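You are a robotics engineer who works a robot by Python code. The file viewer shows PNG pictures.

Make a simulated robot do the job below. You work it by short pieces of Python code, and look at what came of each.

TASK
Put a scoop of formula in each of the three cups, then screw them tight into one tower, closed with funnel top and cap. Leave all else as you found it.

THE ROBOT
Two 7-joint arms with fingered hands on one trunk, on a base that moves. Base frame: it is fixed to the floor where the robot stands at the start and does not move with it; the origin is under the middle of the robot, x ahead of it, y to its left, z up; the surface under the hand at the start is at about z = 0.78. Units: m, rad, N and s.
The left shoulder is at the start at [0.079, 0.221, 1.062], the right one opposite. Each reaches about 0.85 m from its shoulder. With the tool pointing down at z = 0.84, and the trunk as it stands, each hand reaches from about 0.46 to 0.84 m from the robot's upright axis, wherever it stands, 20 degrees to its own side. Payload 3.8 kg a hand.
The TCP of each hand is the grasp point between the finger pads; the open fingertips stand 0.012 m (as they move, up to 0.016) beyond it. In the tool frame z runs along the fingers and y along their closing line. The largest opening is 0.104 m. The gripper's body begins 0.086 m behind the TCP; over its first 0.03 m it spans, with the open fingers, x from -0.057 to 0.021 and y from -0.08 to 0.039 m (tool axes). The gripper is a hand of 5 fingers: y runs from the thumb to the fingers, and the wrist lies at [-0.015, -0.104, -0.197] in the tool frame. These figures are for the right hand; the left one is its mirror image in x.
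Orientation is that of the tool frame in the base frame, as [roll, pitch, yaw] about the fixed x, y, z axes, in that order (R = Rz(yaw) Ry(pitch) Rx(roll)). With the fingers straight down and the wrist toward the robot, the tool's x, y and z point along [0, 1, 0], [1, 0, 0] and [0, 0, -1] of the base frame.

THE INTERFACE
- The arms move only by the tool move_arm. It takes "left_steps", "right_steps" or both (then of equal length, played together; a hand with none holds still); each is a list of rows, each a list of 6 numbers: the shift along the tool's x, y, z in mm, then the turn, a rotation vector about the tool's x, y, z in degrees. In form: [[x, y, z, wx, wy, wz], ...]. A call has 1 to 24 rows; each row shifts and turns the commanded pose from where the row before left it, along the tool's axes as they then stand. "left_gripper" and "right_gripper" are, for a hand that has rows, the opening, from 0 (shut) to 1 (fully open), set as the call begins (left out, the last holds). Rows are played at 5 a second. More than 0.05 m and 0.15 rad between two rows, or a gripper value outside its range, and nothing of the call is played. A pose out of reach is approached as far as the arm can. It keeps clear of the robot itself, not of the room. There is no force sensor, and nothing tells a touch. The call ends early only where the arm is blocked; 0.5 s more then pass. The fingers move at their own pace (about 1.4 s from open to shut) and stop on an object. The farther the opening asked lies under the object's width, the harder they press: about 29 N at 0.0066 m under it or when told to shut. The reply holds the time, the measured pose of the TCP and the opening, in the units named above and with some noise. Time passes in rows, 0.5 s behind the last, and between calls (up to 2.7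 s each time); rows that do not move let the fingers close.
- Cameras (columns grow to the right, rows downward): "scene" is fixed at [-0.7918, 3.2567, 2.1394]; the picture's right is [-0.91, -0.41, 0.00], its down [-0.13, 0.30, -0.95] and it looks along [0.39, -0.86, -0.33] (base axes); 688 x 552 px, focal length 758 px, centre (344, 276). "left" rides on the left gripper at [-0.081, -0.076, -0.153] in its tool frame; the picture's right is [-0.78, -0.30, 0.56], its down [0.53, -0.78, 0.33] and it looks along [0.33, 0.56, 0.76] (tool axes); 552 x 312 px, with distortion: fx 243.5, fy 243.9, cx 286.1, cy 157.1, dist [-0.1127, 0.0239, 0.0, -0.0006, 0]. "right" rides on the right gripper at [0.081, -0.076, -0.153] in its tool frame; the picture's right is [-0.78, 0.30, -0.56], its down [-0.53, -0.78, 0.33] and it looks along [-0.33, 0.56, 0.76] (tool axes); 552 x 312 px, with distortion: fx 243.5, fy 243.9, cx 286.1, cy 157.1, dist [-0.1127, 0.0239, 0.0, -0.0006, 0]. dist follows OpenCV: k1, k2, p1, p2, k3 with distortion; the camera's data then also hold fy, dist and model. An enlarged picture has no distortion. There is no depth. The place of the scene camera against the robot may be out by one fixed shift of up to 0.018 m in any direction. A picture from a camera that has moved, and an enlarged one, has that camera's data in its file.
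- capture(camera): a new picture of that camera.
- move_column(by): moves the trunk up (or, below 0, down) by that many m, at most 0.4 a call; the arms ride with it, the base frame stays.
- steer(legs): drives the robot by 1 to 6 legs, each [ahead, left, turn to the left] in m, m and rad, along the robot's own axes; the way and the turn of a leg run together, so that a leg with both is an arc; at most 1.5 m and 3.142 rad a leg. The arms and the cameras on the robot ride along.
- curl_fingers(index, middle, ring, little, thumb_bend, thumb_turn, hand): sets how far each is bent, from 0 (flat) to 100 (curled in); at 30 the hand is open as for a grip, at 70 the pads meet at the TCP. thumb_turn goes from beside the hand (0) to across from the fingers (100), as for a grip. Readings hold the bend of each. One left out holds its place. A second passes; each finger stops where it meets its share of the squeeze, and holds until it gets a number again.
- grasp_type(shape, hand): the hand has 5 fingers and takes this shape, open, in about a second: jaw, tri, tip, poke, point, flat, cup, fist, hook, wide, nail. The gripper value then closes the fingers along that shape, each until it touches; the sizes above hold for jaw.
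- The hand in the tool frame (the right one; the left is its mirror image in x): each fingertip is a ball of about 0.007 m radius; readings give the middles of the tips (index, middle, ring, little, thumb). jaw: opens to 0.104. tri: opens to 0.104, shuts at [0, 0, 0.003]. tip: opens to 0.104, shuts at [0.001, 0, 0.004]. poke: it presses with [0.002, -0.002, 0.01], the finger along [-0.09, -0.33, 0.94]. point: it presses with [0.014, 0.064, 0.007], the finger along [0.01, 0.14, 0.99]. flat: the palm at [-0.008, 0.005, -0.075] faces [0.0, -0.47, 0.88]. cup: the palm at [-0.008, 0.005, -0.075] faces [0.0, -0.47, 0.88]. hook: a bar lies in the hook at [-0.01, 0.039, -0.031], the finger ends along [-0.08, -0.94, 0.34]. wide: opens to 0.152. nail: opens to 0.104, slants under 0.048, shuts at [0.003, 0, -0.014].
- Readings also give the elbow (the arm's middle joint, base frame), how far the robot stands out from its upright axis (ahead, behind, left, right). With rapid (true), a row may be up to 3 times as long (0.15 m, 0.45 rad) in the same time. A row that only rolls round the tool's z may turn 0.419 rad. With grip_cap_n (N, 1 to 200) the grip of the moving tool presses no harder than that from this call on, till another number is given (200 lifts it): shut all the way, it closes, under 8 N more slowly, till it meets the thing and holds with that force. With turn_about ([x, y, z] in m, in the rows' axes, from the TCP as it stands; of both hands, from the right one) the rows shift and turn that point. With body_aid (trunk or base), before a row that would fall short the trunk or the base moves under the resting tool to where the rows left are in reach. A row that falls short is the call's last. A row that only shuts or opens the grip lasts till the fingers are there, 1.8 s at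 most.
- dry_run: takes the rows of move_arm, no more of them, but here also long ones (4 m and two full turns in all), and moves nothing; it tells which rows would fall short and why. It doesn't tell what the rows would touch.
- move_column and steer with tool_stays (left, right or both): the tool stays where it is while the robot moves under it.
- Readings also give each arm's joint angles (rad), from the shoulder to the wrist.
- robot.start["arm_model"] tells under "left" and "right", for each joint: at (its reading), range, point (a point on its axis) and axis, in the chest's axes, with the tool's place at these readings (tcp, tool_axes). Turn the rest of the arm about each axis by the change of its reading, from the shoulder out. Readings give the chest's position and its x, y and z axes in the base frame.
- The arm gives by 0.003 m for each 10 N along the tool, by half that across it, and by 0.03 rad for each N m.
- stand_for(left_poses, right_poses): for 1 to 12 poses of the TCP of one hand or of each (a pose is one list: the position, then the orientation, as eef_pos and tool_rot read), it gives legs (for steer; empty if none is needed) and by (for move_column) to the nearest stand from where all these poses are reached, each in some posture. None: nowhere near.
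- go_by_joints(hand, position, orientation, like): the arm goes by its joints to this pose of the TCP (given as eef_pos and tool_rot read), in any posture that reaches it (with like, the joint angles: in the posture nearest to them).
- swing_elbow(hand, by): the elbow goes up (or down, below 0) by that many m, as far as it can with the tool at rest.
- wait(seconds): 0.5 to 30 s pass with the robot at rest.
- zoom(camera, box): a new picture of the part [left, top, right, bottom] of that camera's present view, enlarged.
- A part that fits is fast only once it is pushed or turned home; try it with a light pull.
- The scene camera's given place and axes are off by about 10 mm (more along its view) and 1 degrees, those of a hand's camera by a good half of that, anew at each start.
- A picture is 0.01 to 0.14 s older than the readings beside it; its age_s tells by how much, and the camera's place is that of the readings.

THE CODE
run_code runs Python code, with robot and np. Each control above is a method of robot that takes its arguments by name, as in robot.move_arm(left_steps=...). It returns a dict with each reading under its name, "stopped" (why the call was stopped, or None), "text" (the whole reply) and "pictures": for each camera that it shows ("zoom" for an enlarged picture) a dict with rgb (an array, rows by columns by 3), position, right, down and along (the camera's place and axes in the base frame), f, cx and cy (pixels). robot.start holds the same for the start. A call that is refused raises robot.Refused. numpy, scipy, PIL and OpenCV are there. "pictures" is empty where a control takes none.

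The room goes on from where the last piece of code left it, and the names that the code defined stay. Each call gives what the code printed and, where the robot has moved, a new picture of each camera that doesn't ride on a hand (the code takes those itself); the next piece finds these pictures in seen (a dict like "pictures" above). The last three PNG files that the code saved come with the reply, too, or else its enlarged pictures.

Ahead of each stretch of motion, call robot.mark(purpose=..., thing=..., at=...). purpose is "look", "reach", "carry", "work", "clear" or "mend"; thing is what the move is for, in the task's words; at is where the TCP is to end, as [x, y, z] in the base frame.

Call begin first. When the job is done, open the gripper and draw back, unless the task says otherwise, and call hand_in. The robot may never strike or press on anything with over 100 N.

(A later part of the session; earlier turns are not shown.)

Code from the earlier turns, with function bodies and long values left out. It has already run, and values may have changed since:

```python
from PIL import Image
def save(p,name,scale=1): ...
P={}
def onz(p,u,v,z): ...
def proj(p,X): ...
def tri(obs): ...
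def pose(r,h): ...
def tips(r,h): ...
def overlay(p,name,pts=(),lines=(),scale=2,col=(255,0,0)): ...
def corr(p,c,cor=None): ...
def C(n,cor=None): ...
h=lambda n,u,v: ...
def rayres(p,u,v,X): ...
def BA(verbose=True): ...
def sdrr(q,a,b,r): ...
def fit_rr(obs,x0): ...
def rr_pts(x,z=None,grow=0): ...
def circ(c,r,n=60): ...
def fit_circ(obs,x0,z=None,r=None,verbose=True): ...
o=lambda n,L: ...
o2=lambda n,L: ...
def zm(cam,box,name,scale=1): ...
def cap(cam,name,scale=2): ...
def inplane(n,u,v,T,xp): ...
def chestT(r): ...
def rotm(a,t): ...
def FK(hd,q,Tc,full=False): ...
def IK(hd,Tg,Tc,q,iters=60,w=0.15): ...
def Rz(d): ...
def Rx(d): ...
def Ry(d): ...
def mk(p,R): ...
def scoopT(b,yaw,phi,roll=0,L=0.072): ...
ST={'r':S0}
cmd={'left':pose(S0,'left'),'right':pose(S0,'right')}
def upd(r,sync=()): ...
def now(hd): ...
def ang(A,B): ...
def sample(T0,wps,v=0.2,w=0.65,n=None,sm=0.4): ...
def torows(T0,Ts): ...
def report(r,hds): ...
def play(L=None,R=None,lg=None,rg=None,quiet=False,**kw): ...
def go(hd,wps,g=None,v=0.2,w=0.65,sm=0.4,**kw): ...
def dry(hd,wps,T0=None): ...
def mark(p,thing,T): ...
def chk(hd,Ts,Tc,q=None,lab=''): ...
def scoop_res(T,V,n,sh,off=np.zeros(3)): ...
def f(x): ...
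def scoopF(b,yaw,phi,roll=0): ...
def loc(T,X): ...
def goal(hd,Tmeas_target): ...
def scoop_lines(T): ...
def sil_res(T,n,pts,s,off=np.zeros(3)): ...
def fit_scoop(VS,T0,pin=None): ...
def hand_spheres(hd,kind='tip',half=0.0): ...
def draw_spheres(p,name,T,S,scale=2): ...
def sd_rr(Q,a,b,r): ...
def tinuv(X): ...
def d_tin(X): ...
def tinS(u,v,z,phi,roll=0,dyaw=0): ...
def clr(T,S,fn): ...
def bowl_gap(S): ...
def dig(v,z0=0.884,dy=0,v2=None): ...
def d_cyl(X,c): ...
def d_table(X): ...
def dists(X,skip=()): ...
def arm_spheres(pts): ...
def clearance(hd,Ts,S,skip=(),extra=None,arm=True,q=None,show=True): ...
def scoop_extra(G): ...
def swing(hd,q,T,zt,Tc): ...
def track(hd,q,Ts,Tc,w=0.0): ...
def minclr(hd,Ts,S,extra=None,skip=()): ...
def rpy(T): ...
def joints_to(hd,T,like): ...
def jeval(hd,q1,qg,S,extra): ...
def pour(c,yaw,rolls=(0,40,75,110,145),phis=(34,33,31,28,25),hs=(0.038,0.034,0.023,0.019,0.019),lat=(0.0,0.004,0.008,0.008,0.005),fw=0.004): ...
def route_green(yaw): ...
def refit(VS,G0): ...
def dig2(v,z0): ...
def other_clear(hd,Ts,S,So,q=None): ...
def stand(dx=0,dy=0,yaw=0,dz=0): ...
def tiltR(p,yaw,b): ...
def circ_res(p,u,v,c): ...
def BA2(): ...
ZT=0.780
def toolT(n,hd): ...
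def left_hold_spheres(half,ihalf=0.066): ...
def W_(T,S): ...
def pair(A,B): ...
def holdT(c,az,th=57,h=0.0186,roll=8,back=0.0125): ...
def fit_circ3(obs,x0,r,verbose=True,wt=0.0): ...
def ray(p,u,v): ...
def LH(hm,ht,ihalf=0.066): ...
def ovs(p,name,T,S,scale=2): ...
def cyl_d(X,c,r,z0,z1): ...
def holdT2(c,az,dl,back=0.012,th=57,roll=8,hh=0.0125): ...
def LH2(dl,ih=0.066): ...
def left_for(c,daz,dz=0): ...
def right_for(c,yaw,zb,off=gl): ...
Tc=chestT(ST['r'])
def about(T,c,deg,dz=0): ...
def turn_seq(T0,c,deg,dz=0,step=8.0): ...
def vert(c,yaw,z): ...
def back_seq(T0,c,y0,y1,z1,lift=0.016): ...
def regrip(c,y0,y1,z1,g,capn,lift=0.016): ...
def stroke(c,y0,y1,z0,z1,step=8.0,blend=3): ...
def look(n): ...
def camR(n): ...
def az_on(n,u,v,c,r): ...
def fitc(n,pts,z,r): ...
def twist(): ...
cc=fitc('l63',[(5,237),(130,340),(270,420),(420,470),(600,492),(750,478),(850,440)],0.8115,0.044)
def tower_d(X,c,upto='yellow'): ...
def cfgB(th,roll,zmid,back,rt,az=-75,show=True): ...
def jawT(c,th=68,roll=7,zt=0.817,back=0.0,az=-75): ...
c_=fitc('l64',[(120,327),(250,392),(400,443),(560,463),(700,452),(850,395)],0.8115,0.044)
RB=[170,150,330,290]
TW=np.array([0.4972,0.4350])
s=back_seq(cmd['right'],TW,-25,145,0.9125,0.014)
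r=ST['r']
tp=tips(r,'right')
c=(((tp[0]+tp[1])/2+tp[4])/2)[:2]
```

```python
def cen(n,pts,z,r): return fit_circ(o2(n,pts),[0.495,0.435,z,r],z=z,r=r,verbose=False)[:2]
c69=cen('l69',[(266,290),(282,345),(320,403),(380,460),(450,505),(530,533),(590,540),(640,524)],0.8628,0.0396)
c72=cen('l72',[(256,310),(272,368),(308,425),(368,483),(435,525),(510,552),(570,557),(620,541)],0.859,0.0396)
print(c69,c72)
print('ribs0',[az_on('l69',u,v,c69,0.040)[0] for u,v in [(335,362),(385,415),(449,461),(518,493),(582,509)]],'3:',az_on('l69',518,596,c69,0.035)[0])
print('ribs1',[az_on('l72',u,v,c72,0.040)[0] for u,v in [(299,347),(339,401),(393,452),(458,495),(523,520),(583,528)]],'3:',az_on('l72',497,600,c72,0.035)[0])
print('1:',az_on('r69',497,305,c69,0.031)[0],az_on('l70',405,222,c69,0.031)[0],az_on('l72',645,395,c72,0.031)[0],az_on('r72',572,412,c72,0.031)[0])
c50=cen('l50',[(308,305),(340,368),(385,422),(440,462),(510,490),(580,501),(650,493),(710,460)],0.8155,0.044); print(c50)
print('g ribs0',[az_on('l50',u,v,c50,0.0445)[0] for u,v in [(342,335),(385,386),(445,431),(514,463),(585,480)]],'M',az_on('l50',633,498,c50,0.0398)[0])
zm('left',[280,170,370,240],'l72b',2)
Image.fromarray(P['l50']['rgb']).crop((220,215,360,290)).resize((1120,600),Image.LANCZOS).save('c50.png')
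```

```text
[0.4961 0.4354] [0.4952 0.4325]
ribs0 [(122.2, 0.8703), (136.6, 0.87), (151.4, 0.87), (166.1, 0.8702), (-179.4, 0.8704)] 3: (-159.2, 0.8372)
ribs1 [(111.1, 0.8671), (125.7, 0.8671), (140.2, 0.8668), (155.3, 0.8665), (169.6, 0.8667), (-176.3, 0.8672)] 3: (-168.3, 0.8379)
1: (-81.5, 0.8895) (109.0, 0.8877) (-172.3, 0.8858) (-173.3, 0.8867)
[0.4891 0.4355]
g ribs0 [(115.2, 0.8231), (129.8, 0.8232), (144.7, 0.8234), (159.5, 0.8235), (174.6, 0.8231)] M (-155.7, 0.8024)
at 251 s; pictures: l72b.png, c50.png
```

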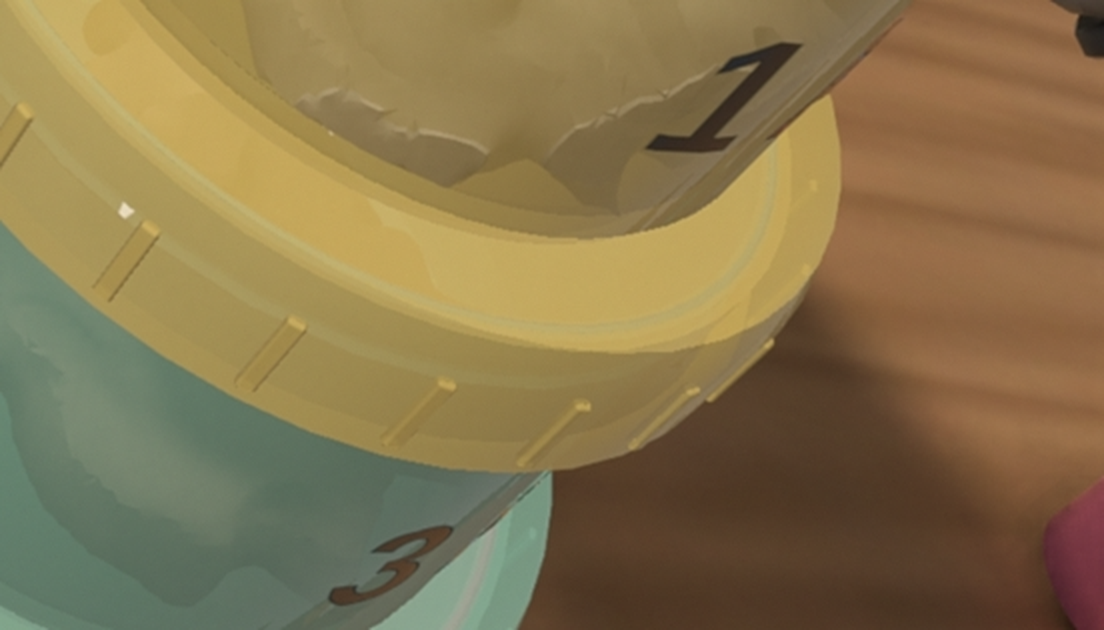

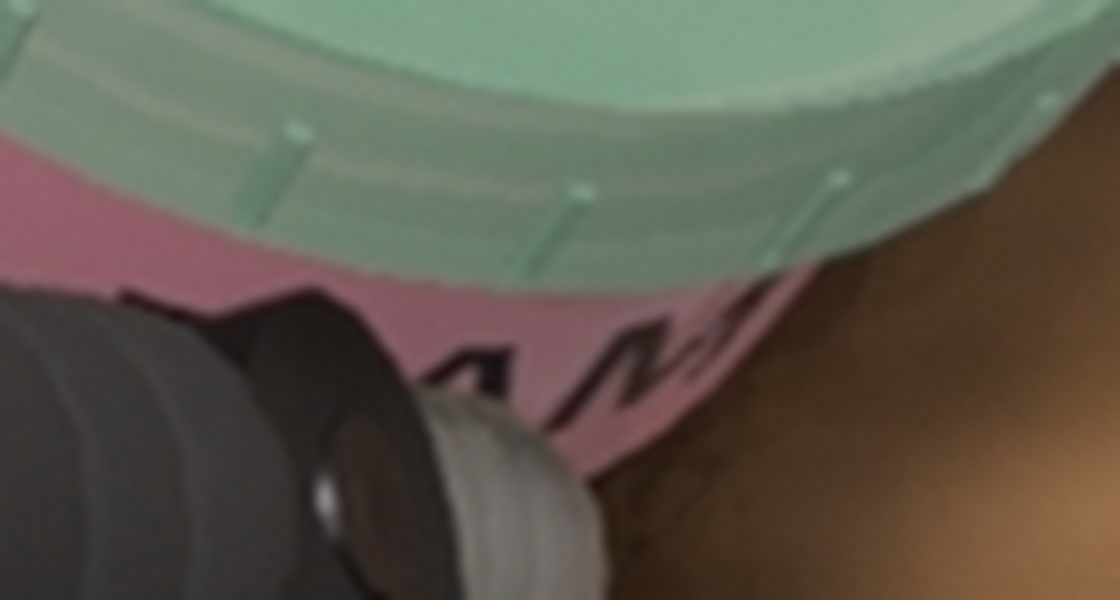

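```python
c50=np.array([0.4880,0.4360])
print('initial 3',az_on('l50',618,90,c50,0.035)[1],'M left',az_on('l50',596.2,510.5,c50,0.0398)[0],'A top',az_on('l50',555.8,517.5,c50,0.0398)[0],'ribs',[az_on('l50',u,v,c50,0.0445)[0] for u,v in [(445,431),(514,463),(585,480)]])
print('final 3',az_on('l63',965,62,cc,0.035)[0],az_on('l64',872,45,c_,0.035)[0],'M left 141.7 (l63), M right 156.4 (l63) 150.1 (l64)')
print('3 in l69/l72b',az_on('l69',518,596,c69,0.035)[0],az_on('l72b',395,567,c72,0.035)[0])
# green skirt ribs in the right pictures before and after the yellow twist
for n,pts in (('r72a',[(330,257),(318,306),(316,357),(328,407)]),('r72',[(357,217),(334,264),(323,315),(327,368)])):
    print(n,[np.degrees(np.arctan2(*(onz(C(n),u/2,v/2,0.82)[:2]-np.array([0.4958,0.434]))[::-1])).round(1) for u,v in pts])
zm('scene',[315,305,360,345],'s72',2)
```

```text
initial 3 (-26.4, 0.844) M left (-170.2, 0.8058) A top (179.2, 0.8047) ribs [(144.5, 0.825), (159.1, 0.8252), (173.8, 0.825)]
final 3 (-155.3, 0.837) (-164.1, 0.8383) M left 141.7 (l63), M right 156.4 (l63) 150.1 (l64)
3 in l69/l72b (-159.2, 0.8372) (-167.8, 0.8384)
r72a [np.float64(-111.7), np.float64(-97.9), np.float64(-84.5), np.float64(-71.3)]
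r72 [np.float64(112.1), np.float64(126.3), np.float64(139.9), np.float64(153.5)]
at 251 s; pictures: s72.png
```

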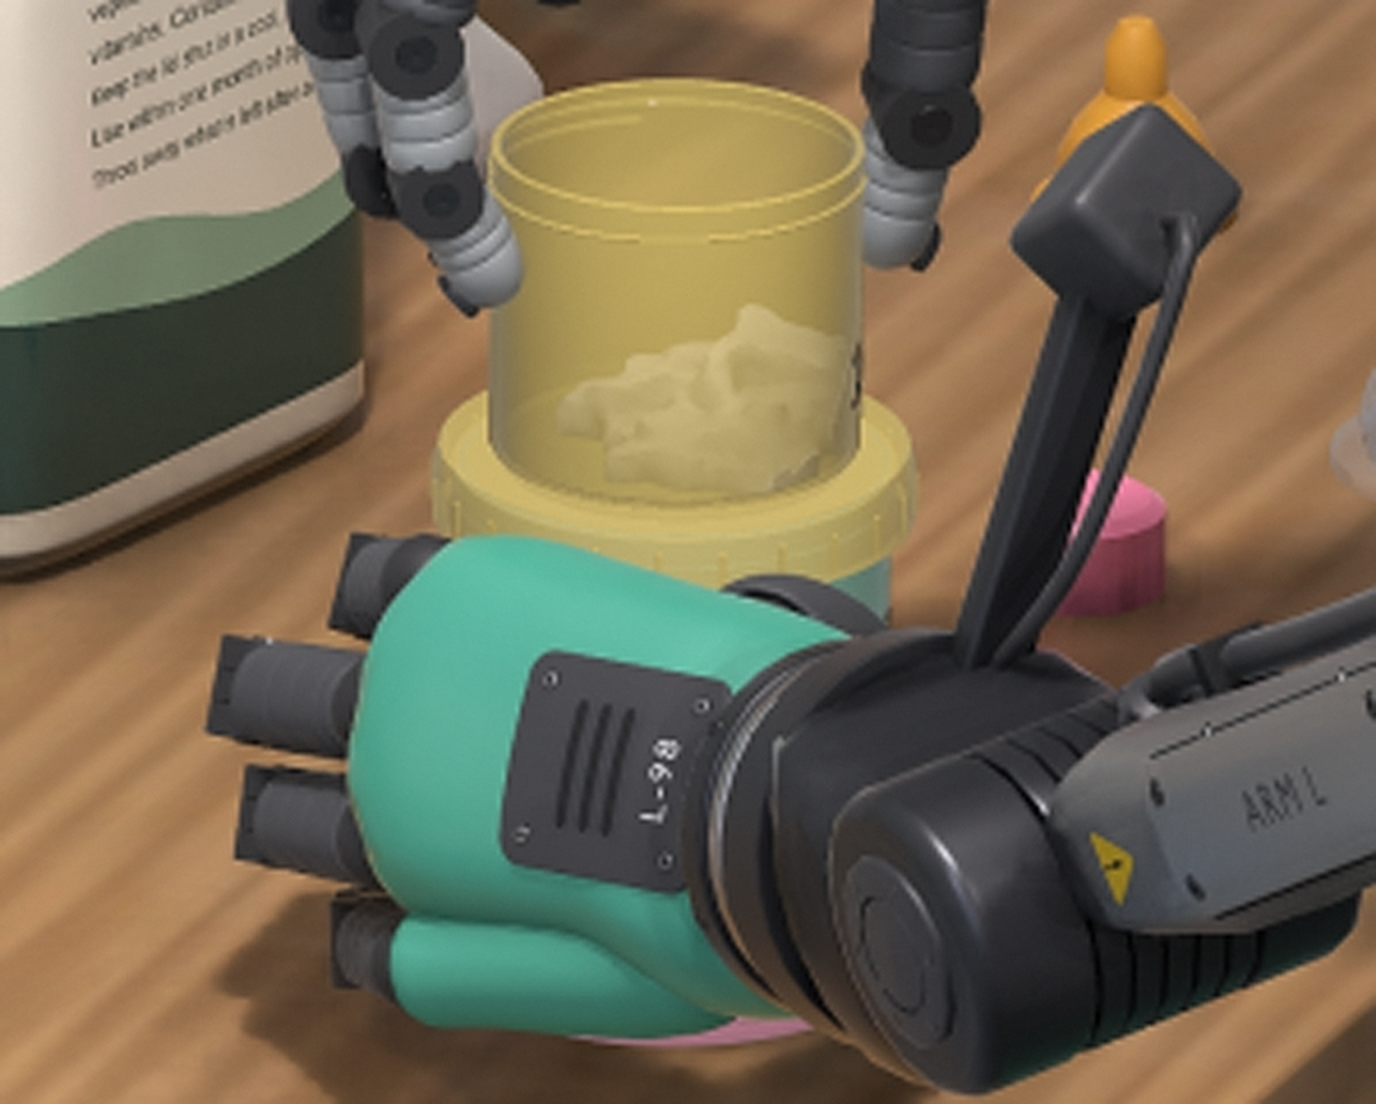

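```python
play(R=turn_seq(cmd['right'],np.array([0.4965,0.4352]),-12,0.0,step=4.5))
twist()
zm('left',[280,170,370,240],'l73',2); zm('right',RB,'r73',2)
r=ST['r']; print(np.round(r['left_fingertips'],4),np.round(r['right_fingertips'],4)[[0,1,4]])
```

```text
right t 251.9 pos [0.4961 0.4371 0.9095] err mm [-1.   2.2  0. ] rot err [ 0.5 -0.2  2.4] w 0.0422 q [ 1.34  0.14 -1.71  1.75  0.6  -1.38  1.53] elb [0.4  0.07 1.16]
left [ 0.1095  0.2731 -2.1642] [-1.3706 -1.0513  0.339 ]
right [ 0.4598 -0.2284  2.4177] [-1.0431  2.2412  0.    ]
[[-0.0077  0.0385  0.0046]
 [ 0.0102  0.0493  0.0039]
 [ 0.0282  0.0428 -0.0004]
 [ 0.042   0.0392 -0.0118]
 [ 0.001  -0.0463  0.0031]] [[ 0.0102  0.0289  0.004 ]
 [-0.0079  0.0326  0.0041]
 [-0.0039 -0.0355  0.0032]]
at 252 s; pictures: scene, l73.png, r73.png
```

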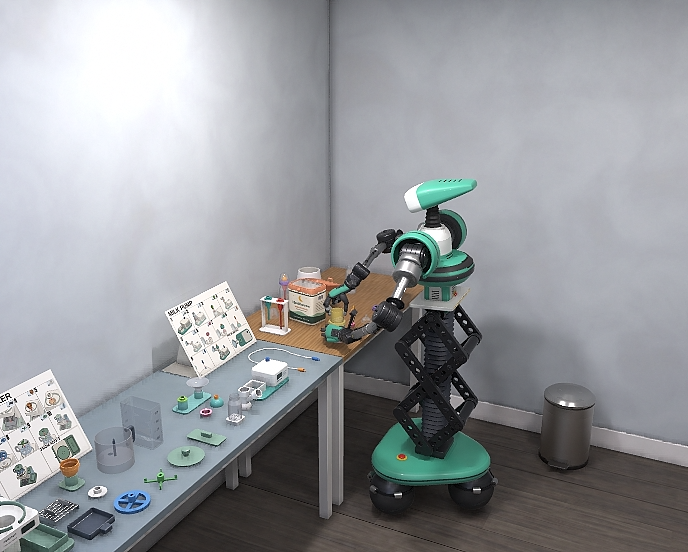

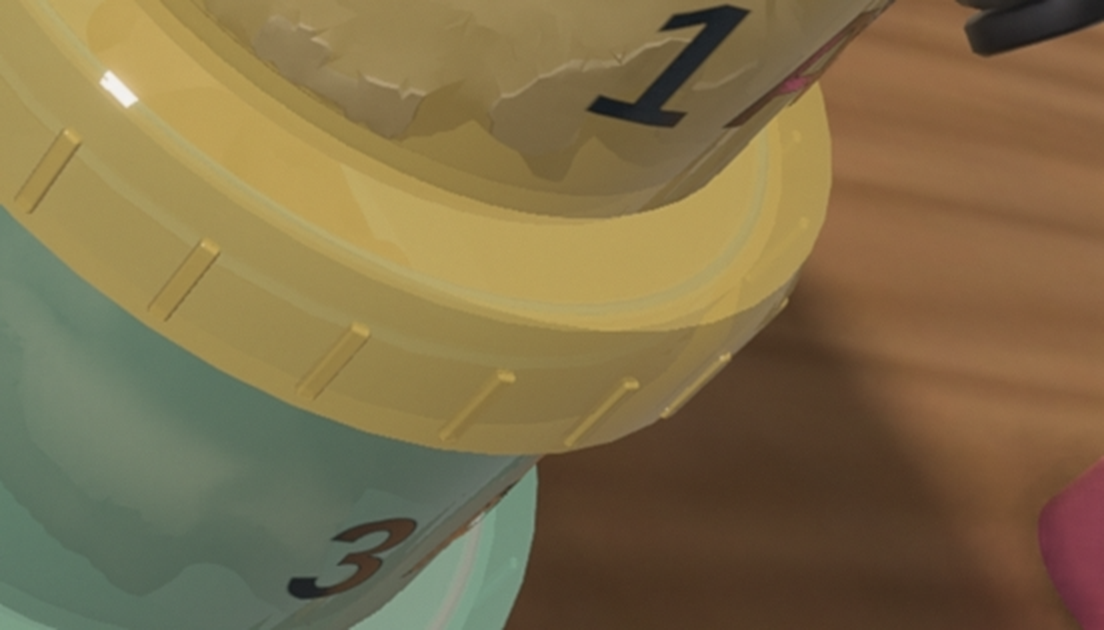

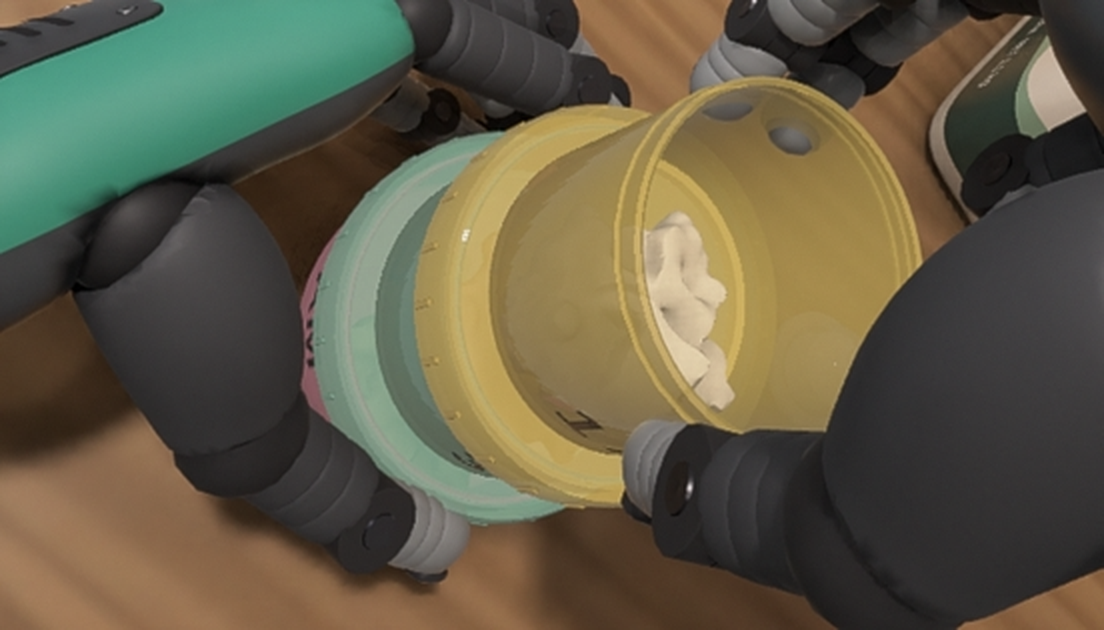

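```python
ca=cen('l72b',[(3,232),(90,305),(200,377),(320,432),(450,467),(560,470),(660,440)],0.859,0.0396)
cb=cen('l73',[(3,208),(90,280),(200,354),(320,411),(450,447),(560,452),(660,422)],0.859,0.0396); print(ca,cb)
print([az_on('l72b',u,v,ca,0.040)[0] for u,v in [(150,229),(296,323),(447,385),(583,406)]],[az_on('l72b',u,v,ca,0.035)[0] for u,v in [(333,598),(452,533)]],az_on('l72b',648,149,ca,0.031)[0])
print([az_on('l73',u,v,cb,0.040)[0] for u,v in [(71,136),(210,247),(360,330),(506,376),(630,385)]],[az_on('l73',u,v,cb,0.035)[0] for u,v in [(290,588),(416,526)]],az_on('l73',588,110,cb,0.031)[0])
```

```text
[0.4952 0.4331] [0.4961 0.4334]
[(140.8, 0.8673), (155.3, 0.8671), (170.0, 0.8669), (-175.7, 0.867)] [(-172.2, 0.8346), (-161.0, 0.8415)] (-176.1, 0.8808)
[(131.0, 0.8674), (145.9, 0.8673), (160.5, 0.867), (175.0, 0.8669), (-171.2, 0.8669)] [(-179.2, 0.8341), (-168.7, 0.8419)] (174.1, 0.8812)
at 252 s; pictures: none, as the robot has not moved
```

```python
def tower_d2(X,c,L):
    return {'pink':cyl_d(X,c,0.04,0.78+L,0.82+L),'gsk':cyl_d(X,c,0.0445,0.8115+L,0.8235+L),'gb':cyl_d(X,c,0.035,0.82+L,0.8665+L),'ysk':cyl_d(X,c,0.04,0.858+L,0.870+L)}
TW=np.array([0.4962,0.4340])
seg=((0,1),(1,12),(12,13),(13,24),(24,36),(36,48),(48,49),(49,60),(60,None))
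for th,roll,zt,L in ((65,7,0.8162,0.031),(65,3.5,0.816,0.028),(72,3,0.822,0.033),(76,2,0.826,0.036)):
    T=jawT(TW,th,roll,zt=zt)
    X=W_(T,hand_spheres('left','jaw',0.037)); D=tower_d2(X,TW,L)
    print(th,roll,T[:3,3],'wall heights',((X[[0,12,24,36,48],2]-0.78-L)*1e3).round(1),'table %d'%((X[:,2]-X[:,3]-ZT).min()*1e3),{k:'/'.join('%d'%(1e3*v[a:b].min()) for a,b in seg) for k,v in D.items() if k in('pink','gsk')})
    T2=T.copy(); T2[:3,3]-=0.002*T[:3,1]
    Xo=W_(T2,hand_spheres('left','jaw',0.052)); print('   open, lifting',[int(1e3*min(v.min() for v in tower_d2(Xo,TW,l).values())) for l in np.linspace(0,L,6)])
print(cmd['left'][:3,3],now('left')[:3,3],cmd['right'][:3,3])
```

```text
65 7 [0.4958 0.4348 0.8227] wall heights [ 20.2   5.   -8.6 -15.8   5.6] table 8 {'pink': '-3/-4/-2/-2/4/16/-3/-4/22', 'gsk': '4/-7/19/5/21/37/18/0/16'}
   open, lifting [2, 2, 0, -1, -1, -1]
65 3.5 [0.4961 0.4349 0.8225] wall heights [ 20.7   5.3  -8.4 -15.6  10.8] table 5 {'pink': '-2/-3/-2/-1/3/15/-3/-4/23', 'gsk': '3/-6/19/5/21/36/13/-2/18'}
   open, lifting [2, 2, 1, 0, 0, 0]
72 3 [0.496  0.4356 0.8283] wall heights [ 22.    5.8  -9.1 -18.7  12.2] table 7 {'pink': '-2/-3/-2/-2/3/16/-3/-4/25', 'gsk': '2/-4/18/9/25/40/11/0/20'}
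   open, lifting [4, 2, 2, 1, 1, 1]
76 2 [0.496  0.4361 0.8322] wall heights [ 22.5   6.1  -9.5 -20.4  14. ] table 8 {'pink': '-2/-3/-2/-2/3/17/-3/-4/27', 'gsk': '1/-3/18/11/27/43/10/0/23'}
   open, lifting [4, 3, 2, 2, 2, 2]
[0.4957 0.4331 0.8223] [0.4943 0.432  0.8226] [0.4971 0.4349 0.9095]
at 252 s; pictures: none, as the robot has not moved
```

```python
for th,roll,zt,L in ((72,4,0.822,0.0375),(72,4,0.822,0.039),(78,3,0.828,0.042),(82,3,0.832,0.045),(86,2,0.838,0.049)):
    T=jawT(TW,th,roll,zt=zt)
    X=W_(T,hand_spheres('left','jaw',0.037)); D=tower_d2(X,TW,L)
    print(th,roll,T[:3,3],'wall heights',((X[[0,12,24,36,48],2]-0.78-L)*1e3).round(1),'table %d'%((X[:,2]-X[:,3]-ZT).min()*1e3),{k:'/'.join('%d'%(1e3*v[a:b].min()) for a,b in seg) for k,v in D.items() if k in('pink','gsk')})
    T2=T.copy(); T2[:3,3]-=0.002*T[:3,1]
    Q=track('left',np.array(ST['r']['left_joint angles']),sample(cmd['left'],[T2]),Tc); print('   ',Q[-1].round(2))
    A=arm_spheres(IK('left',T2,Tc,Q[-1,:7],iters=2,w=0)[3]); print('    arm low',(A[:,2]-A[:,3]).min().round(3),A[(A[:,2]-A[:,3]).argmin()].round(3),X[-7].round(3))
Q=track('right',np.array(ST['r']['right_joint angles']),[vert(TW,y,z) for y,z in ((11,0.92),(13,0.94),(15,0.955),(5,0.955),(-5,0.955),(-15,0.955),(-25,0.955),(-35,0.955))],Tc); print(Q.round(2))
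```

```text
72 4 [0.4959 0.4356 0.8283] wall heights [ 18.2   2.1 -12.8 -22.4   7. ] table 8 {'pink': '-3/-3/-2/-1/6/19/-3/-4/24', 'gsk': '6/-2/22/12/28/44/17/3/20'}
    [ 0.04  1.   -0.87  1.75  0.9   0.37  1.15  1.07  0.  ]
    arm low 0.821 [0.344 0.596 0.868 0.047] [0.384 0.57  0.859 0.036]
72 4 [0.4959 0.4356 0.8283] wall heights [ 16.7   0.6 -14.3 -23.9   5.5] table 8 {'pink': '-3/-3/-2/-1/7/21/-3/-4/24', 'gsk': '7/-1/23/13/29/45/18/4/20'}
    [ 0.04  1.   -0.87  1.75  0.9   0.37  1.15  1.07  0.  ]
    arm low 0.821 [0.344 0.596 0.868 0.047] [0.384 0.57  0.859 0.036]
78 3 [0.4958 0.4363 0.8341] wall heights [ 19.4   2.8 -13.  -24.5   9.2] table 10 {'pink': '-3/-3/-2/-2/6/20/-3/-4/28', 'gsk': '5/0/21/15/31/47/14/5/23'}
    [ 0.09  1.   -0.94  1.7   0.86  0.49  1.27  1.06  0.  ]
    arm low 0.808 [0.343 0.599 0.855 0.047] [0.383 0.572 0.849 0.036]
82 3 [0.4957 0.4367 0.838 ] wall heights [ 20.6   3.8 -12.5 -25.2  10.3] table 12 {'pink': '-3/-3/-2/-2/6/20/-3/-4/30', 'gsk': '3/0/20/16/33/49/13/6/25'}
    [ 0.11  0.98 -0.98  1.66  0.83  0.57  1.34  1.06  0.  ]
    arm low 0.798 [0.343 0.601 0.845 0.047] [0.382 0.573 0.841 0.036]
86 2 [0.4957 0.4371 0.8437] wall heights [ 22.    5.  -11.6 -25.5  13. ] table 13 {'pink': '-2/-2/-2/-2/5/20/-3/-4/32', 'gsk': '2/0/19/17/34/49/10/5/27'}
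    [ 0.13  0.97 -1.    1.64  0.82  0.63  1.41  1.06  0.  ]
    arm low 0.792 [0.342 0.601 0.839 0.047] [0.382 0.573 0.837 0.036]
[[ 1.35  0.13 -1.69  1.76  0.62 -1.43  1.55  1.16  0.  ]
 [ 1.38  0.14 -1.67  1.79  0.66 -1.44  1.51  1.17  0.  ]
 [ 1.4   0.16 -1.64  1.81  0.69 -1.43  1.47  1.18  0.  ]
 [ 1.39  0.1  -1.63  1.77  0.68 -1.56  1.61  1.17  0.  ]
 [ 1.37  0.04 -1.62  1.71  0.68 -1.68  1.74  1.17  0.  ]
 [ 1.35 -0.03 -1.6   1.64  0.68 -1.78  1.87  1.16  0.  ]
 [ 1.33 -0.09 -1.58  1.56  0.69 -1.88  1.99  1.16  0.  ]
 [ 1.3  -0.15 -1.56  1.47  0.7  -1.97  2.1   1.15  0.  ]]
at 252 s; pictures: none, as the robot has not moved
```

```python
mark('work','tighten green cup on pink cup',vert(TW,35,0.954))
play(L=[cmd['left']],lg=1.0)
twist()
zm('left',[280,170,370,240],'l74',2)
r=ST['r']; tp=tips(r,'right'); print((((tp[0]+tp[1])/2+tp[4])/2),np.round(r['right_fingertips'],4)[[0,1,4]])
zm('right',RB,'r74',2)
```

```text
left t 253.9 pos [0.4954 0.4345 0.8229] err mm [-0.3  1.4  0.6] rot err [-0.2  0.  -0.2] w 0.095 q [-0.01  0.98 -0.78  1.79  0.91  0.25  1.  ] elb [0.13 0.75 1.06]
left [-0.186   0.0301 -0.2167] [-0.2706  1.4487  0.639 ]
right [0.106  0.0553 0.0698] [ 0.0569 -0.3588 -2.    ]
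[0.4951 0.4341 0.9043] [[ 0.0093  0.0309  0.0035]
 [-0.0112  0.0311  0.0047]
 [ 0.001  -0.0352  0.0023]]
at 256 s; pictures: scene, l74.png, r74.png
```

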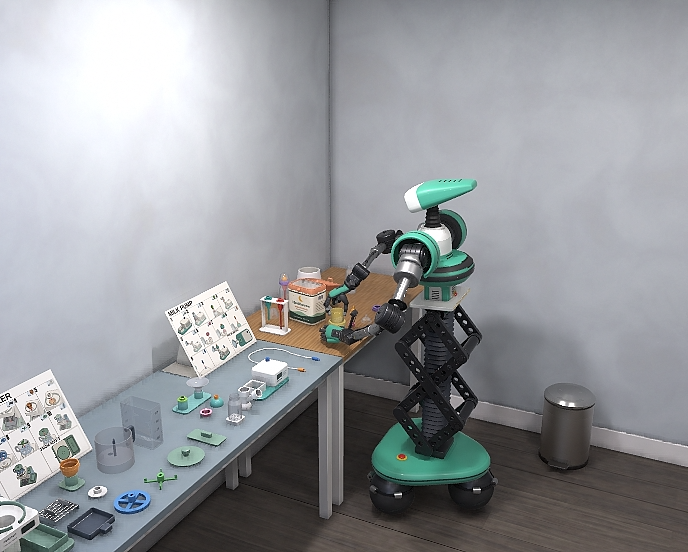

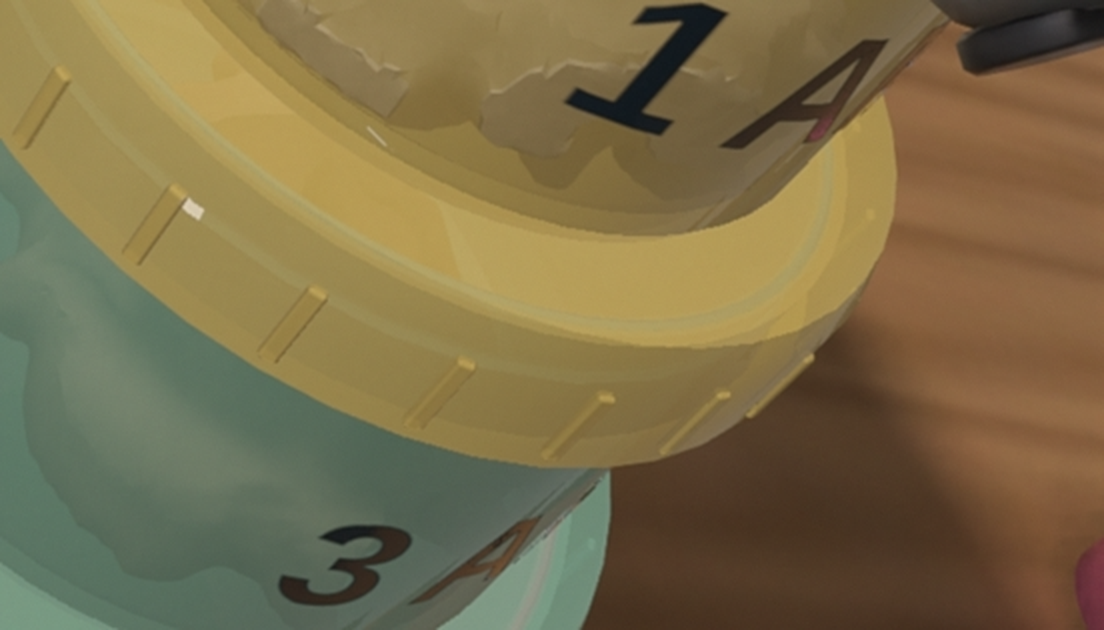

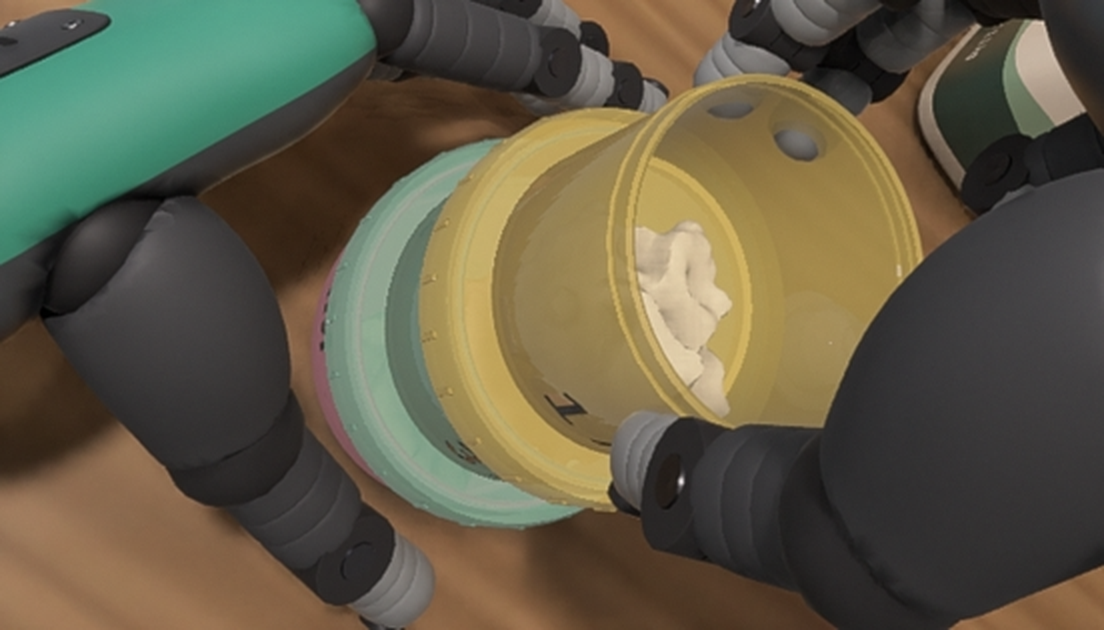

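```python
cb=cen('l74',[(3,147),(90,237),(200,330),(320,400),(450,448),(580,467),(680,450)],0.859,0.0396); print(cb)
print([az_on('l74',u,v,cb,0.040)[0] for u,v in [(177,191),(318,292),(467,364),(606,398)]],[az_on('l74',u,v,cb,0.035)[0] for u,v in [(280,585),(412,540)]],az_on('l74',567,102,cb,0.031)[0])
print('before: rib 175.0, 3: 180.8 / 191.3, 1: 174.1')
yr=o2('r74',[(750,73),(690,88),(638,132),(608,205),(608,280),(635,355),(680,405),(820,97),(880,155),(920,245)])
xr=fit_circ(yr,[0.497,0.435,0.921,0.031],r=0.031)
gs=fit_circ(o2('r74',[(400,182),(352,235),(328,305),(328,375),(355,445),(410,503),(480,528)]),[0.497,0.435,0.8115,0.044],z=0.8115,r=0.0443)
ys=fit_circ(o2('r74',[(465,182),(430,240),(420,305),(428,375),(460,440),(510,485)]),[0.497,0.435,0.859,0.04],z=0.859,r=0.0396)
```

```text
[0.4972 0.4305]
[(137.1, 0.8672), (151.9, 0.8671), (166.7, 0.867), (-178.8, 0.867)] [(173.4, 0.8349), (-175.3, 0.8422)] (165.1, 0.8813)
before: rib 175.0, 3: 180.8 / 191.3, 1: 174.1
[0.4955 0.4302 0.919  0.031 ] [-0.2 -0.4  0.2  0.6  0.6 -0.1 -1.4 -0.4 -0.1  0.7]
[0.4973 0.43   0.8115 0.0443] [-0.2  0.2  0.   0.  -0.2 -0.   0.1]
[0.4966 0.4293 0.859  0.0396] [-0.5  0.3  0.1  0.3  0.1 -0.5]
at 256 s; pictures: none, as the robot has not moved
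```

```python
TW=np.array([0.4971,0.4301])
LP=jawT(TW,80,3,zt=0.830); LP[:3,3]-=0.002*LP[:3,1]
GL=LP.copy(); GL[:3,3]-=[-0.0002,0.0012,0.0005]
c0=cmd['right'][:2,3]
Rs=[cmd['right']]*2+[vert((c0+TW)/2,15,0.9115),vert(TW,23,0.9125),vert(TW,31,0.9125),vert(TW,38,0.9125),vert(TW,42,0.9125)]
Ls=sample(cmd['left'],[GL],v=0.03,w=0.3)
Xo=hand_spheres('left','jaw',0.052); print([int(1e3*min(v.min() for v in tower_d2(W_(T,Xo),TW,0).values())) for T in Ls])
mark('work','tighten green cup on pink cup',vert(TW,42,0.957))
play(L=Ls,R=Rs,rg=0.76,quiet=True)
play(R=[cmd['right']],rg=0.0)
r=ST['r']; tp=tips(r,'right'); print((((tp[0]+tp[1])/2+tp[4])/2),np.round(r['right_fingertips'],4)[[0,1,4]],now('left')[:3,3]-LP[:3,3])
zm('right',RB,'r75',2); zm('left',[200,90,400,300],'l75',2)
for n in ('l75','r75'): overlay(C(n),n+'.png',[],[circ(np.r_[TW,0.8115],0.0443),circ(np.r_[TW,0.859],0.0396),circ(np.r_[TW,0.921],0.031)],2)
```

```text
[2, 2, 3, 4, 5, 5, 5]
right t 260.1 pos [0.4989 0.43   0.9116] err mm [ 1.8 -0.1 -0.9] rot err [ 0.3 -0.  -0. ] w 0.0532 q [ 1.4   0.29 -1.74  1.8   0.74 -0.99  1.04] elb [0.4  0.03 1.17]
[0.4968 0.4283 0.9081] [[ 0.0095  0.0312  0.0041]
 [-0.0075  0.0319  0.0026]
 [-0.0008 -0.037   0.0036]] [0.0003 0.0002 0.0001]
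at 262 s; pictures: scene, l75.png, r75.png
```

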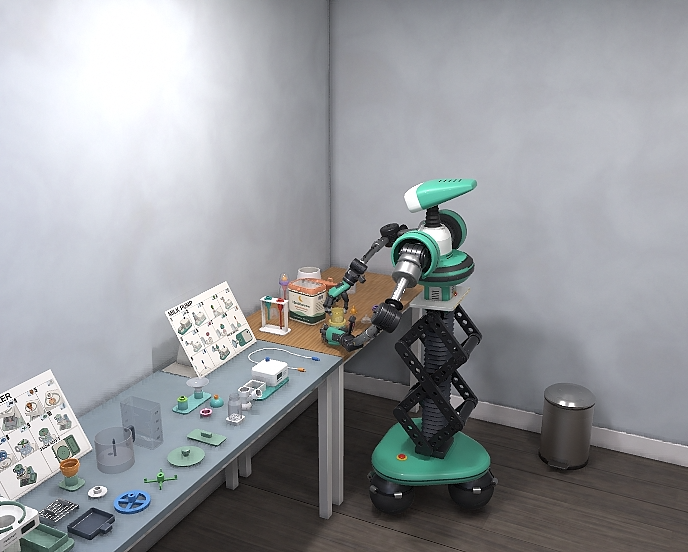

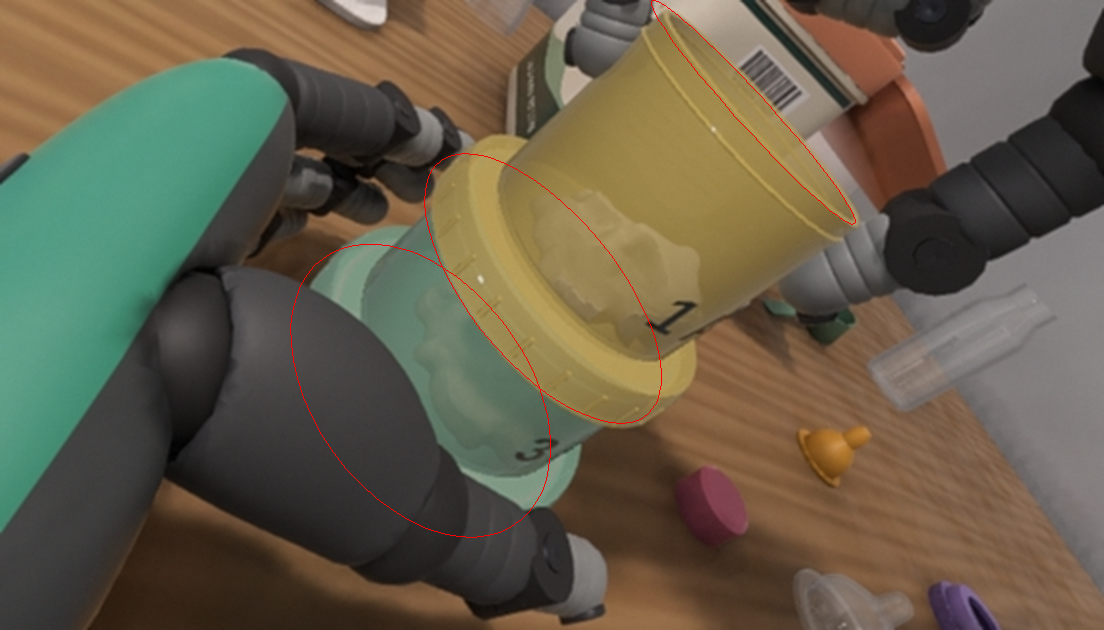

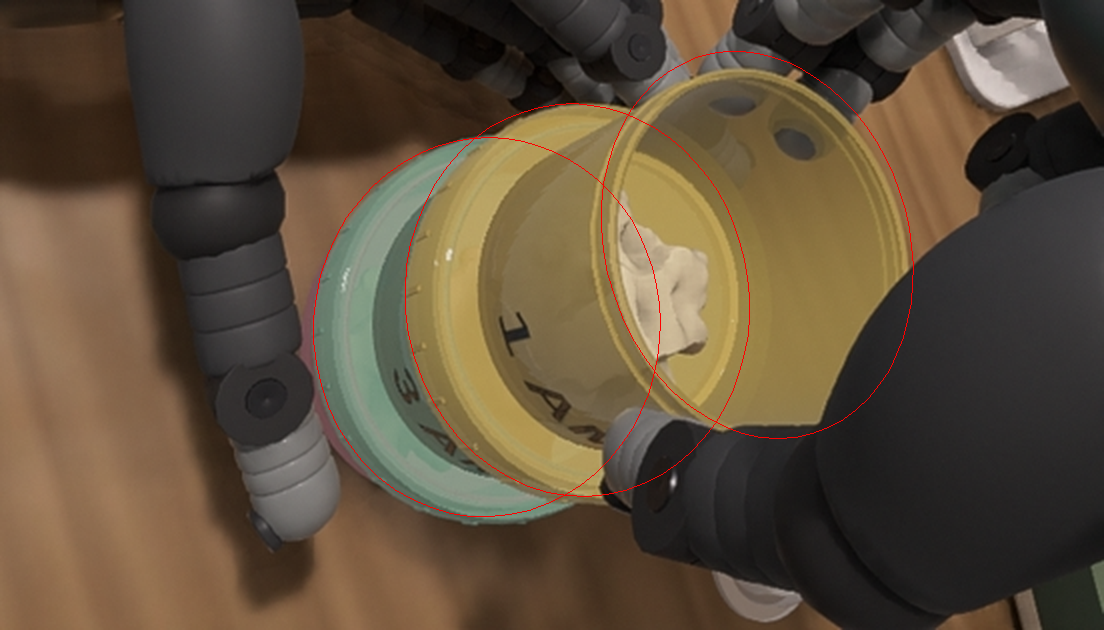

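```python
G=cmd['right'].copy(); G[:3,3]+=[0.0004,0.001,0.0448]
go('right',[G],v=0.045)
zm('left',[200,90,400,300],'l76',2); zm('scene',[315,295,365,345],'s76',2)
Lz=now('right')[2,3]-0.9116; print(Lz)
overlay(C('l76'),'l76.png',[],[circ(np.r_[TW,0.8115+Lz],0.0443),circ(np.r_[TW,0.859+Lz],0.0396),circ(np.r_[TW,0.78+Lz],0.0388)],2)
print((tips(ST['r'],'left')[:,2]-0.78-Lz)*1e3)
```

```text
right t 265.7 pos [0.4971 0.4319 0.9563] err mm [-0.4  0.8 -1. ] rot err [ 0.3 -0.1 -0. ] w 0.0439 q [ 1.48  0.3  -1.69  1.85  0.85 -1.05  1.02] elb [0.4  0.02 1.2 ]
0.04470000000000007
[ 19.986    2.9439 -13.7115 -24.805    8.4916]
at 268 s; pictures: scene, s76.png, l76.png
```

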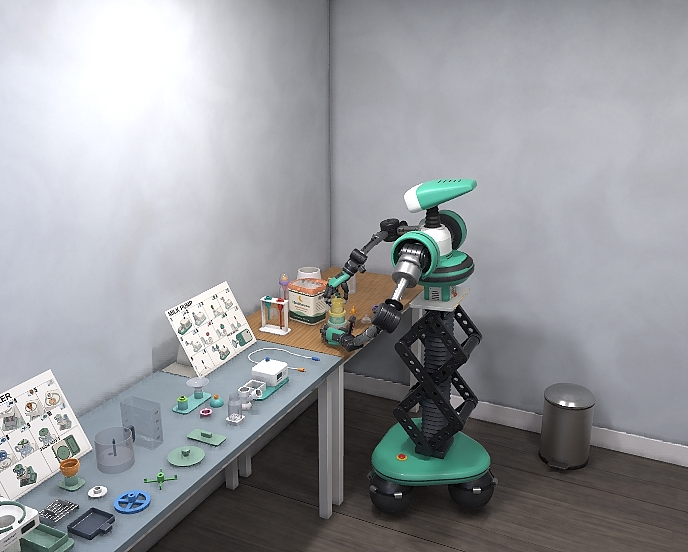

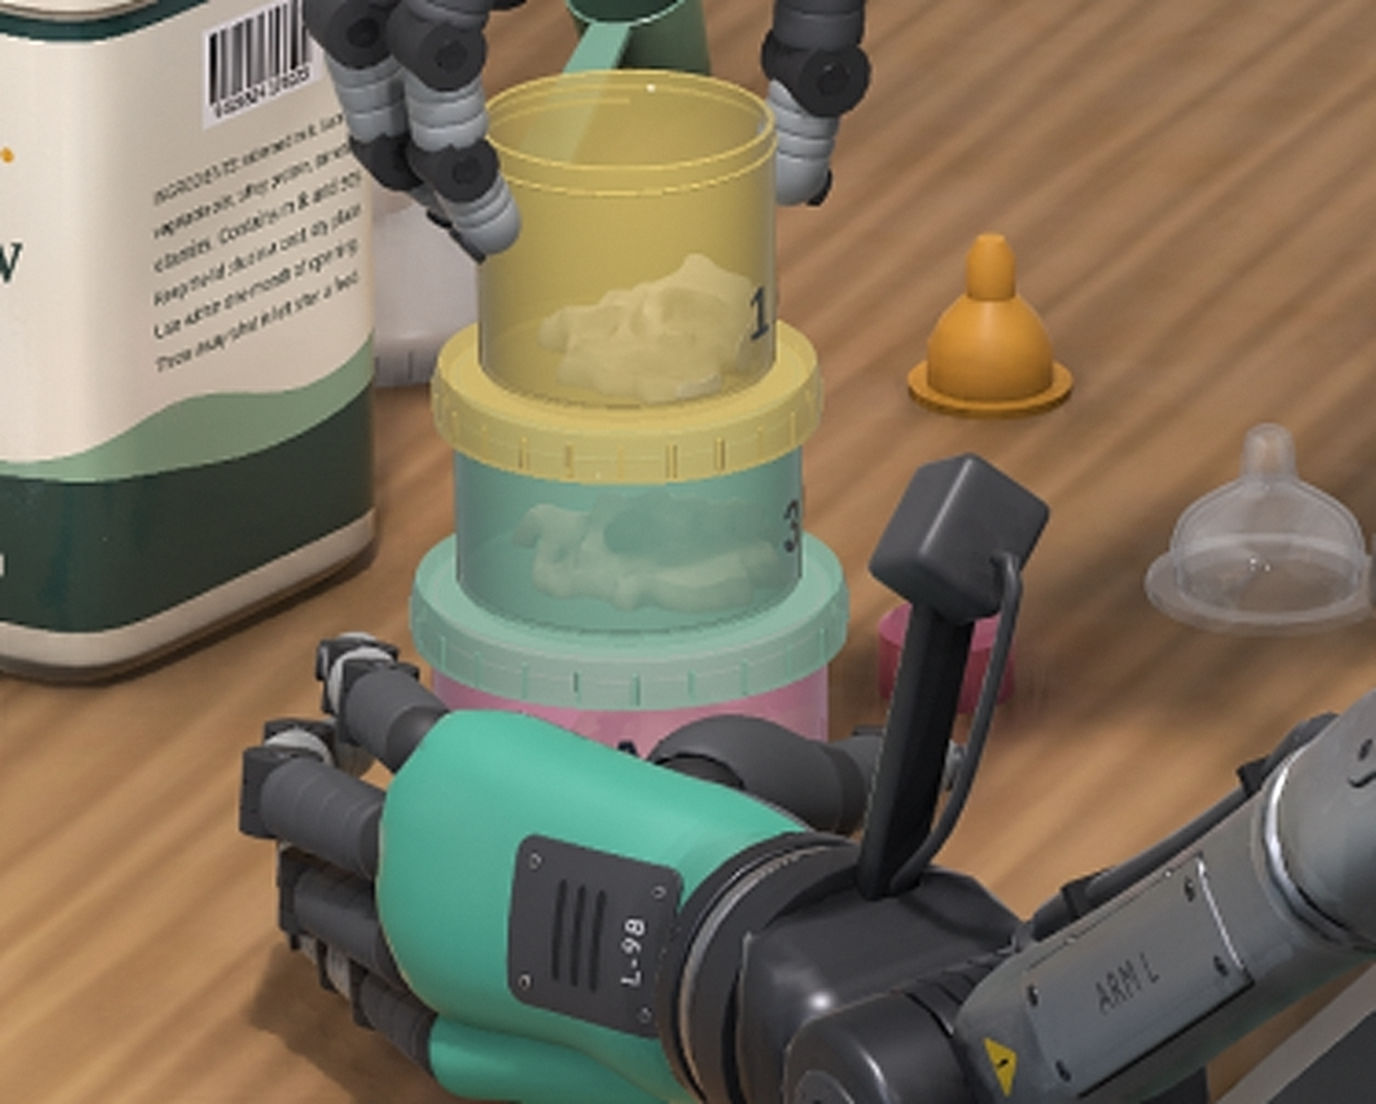

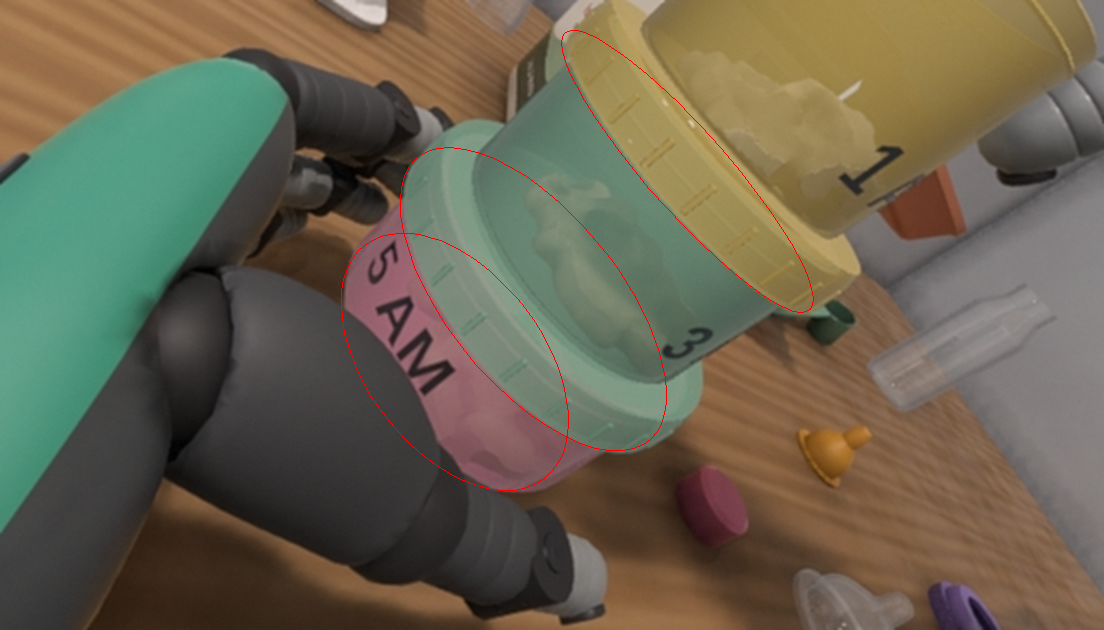

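```python
play(L=[cmd['left']],lg=0.0,grip_cap_n=29)
r=ST['r']; tp=tips(r,'left'); print(np.round(r['left_fingertips'],4)); print(np.linalg.norm(tp[:,:2]-TW,axis=1),(tp[:,2]-0.78-Lz)*1e3)
twist(); zm('left',[245,135,345,235],'l77',2); zm('scene',[315,305,355,345],'s77',2); zm('right',RB,'r77',2)
```

```text
left t 270.8 pos [0.4952 0.4323 0.8359] err mm [0.3 1.4 0.5] rot err [-0.1  0.2 -0. ] w 0.0752 q [ 0.1   0.98 -0.95  1.69  0.84  0.51  1.3 ] elb [0.15 0.75 1.06]
[[-0.0059  0.045   0.0044]
 [ 0.0112  0.043   0.0038]
 [ 0.028   0.0448  0.0003]
 [ 0.043   0.0415 -0.0121]
 [-0.0006 -0.0472  0.0024]]
[0.0435 0.0422 0.0453 0.0475 0.0484] [ 18.4057   1.5888 -14.2511 -27.0314   9.1125]
left [-0.1303  0.1777 -0.0083] [0.2737 1.4409 0.4605]
right [ 0.2697  0.0428 -0.0481] [-0.6  0.8 -1.3]
at 272 s; pictures: scene, l77.png, s77.png, r77.png
```

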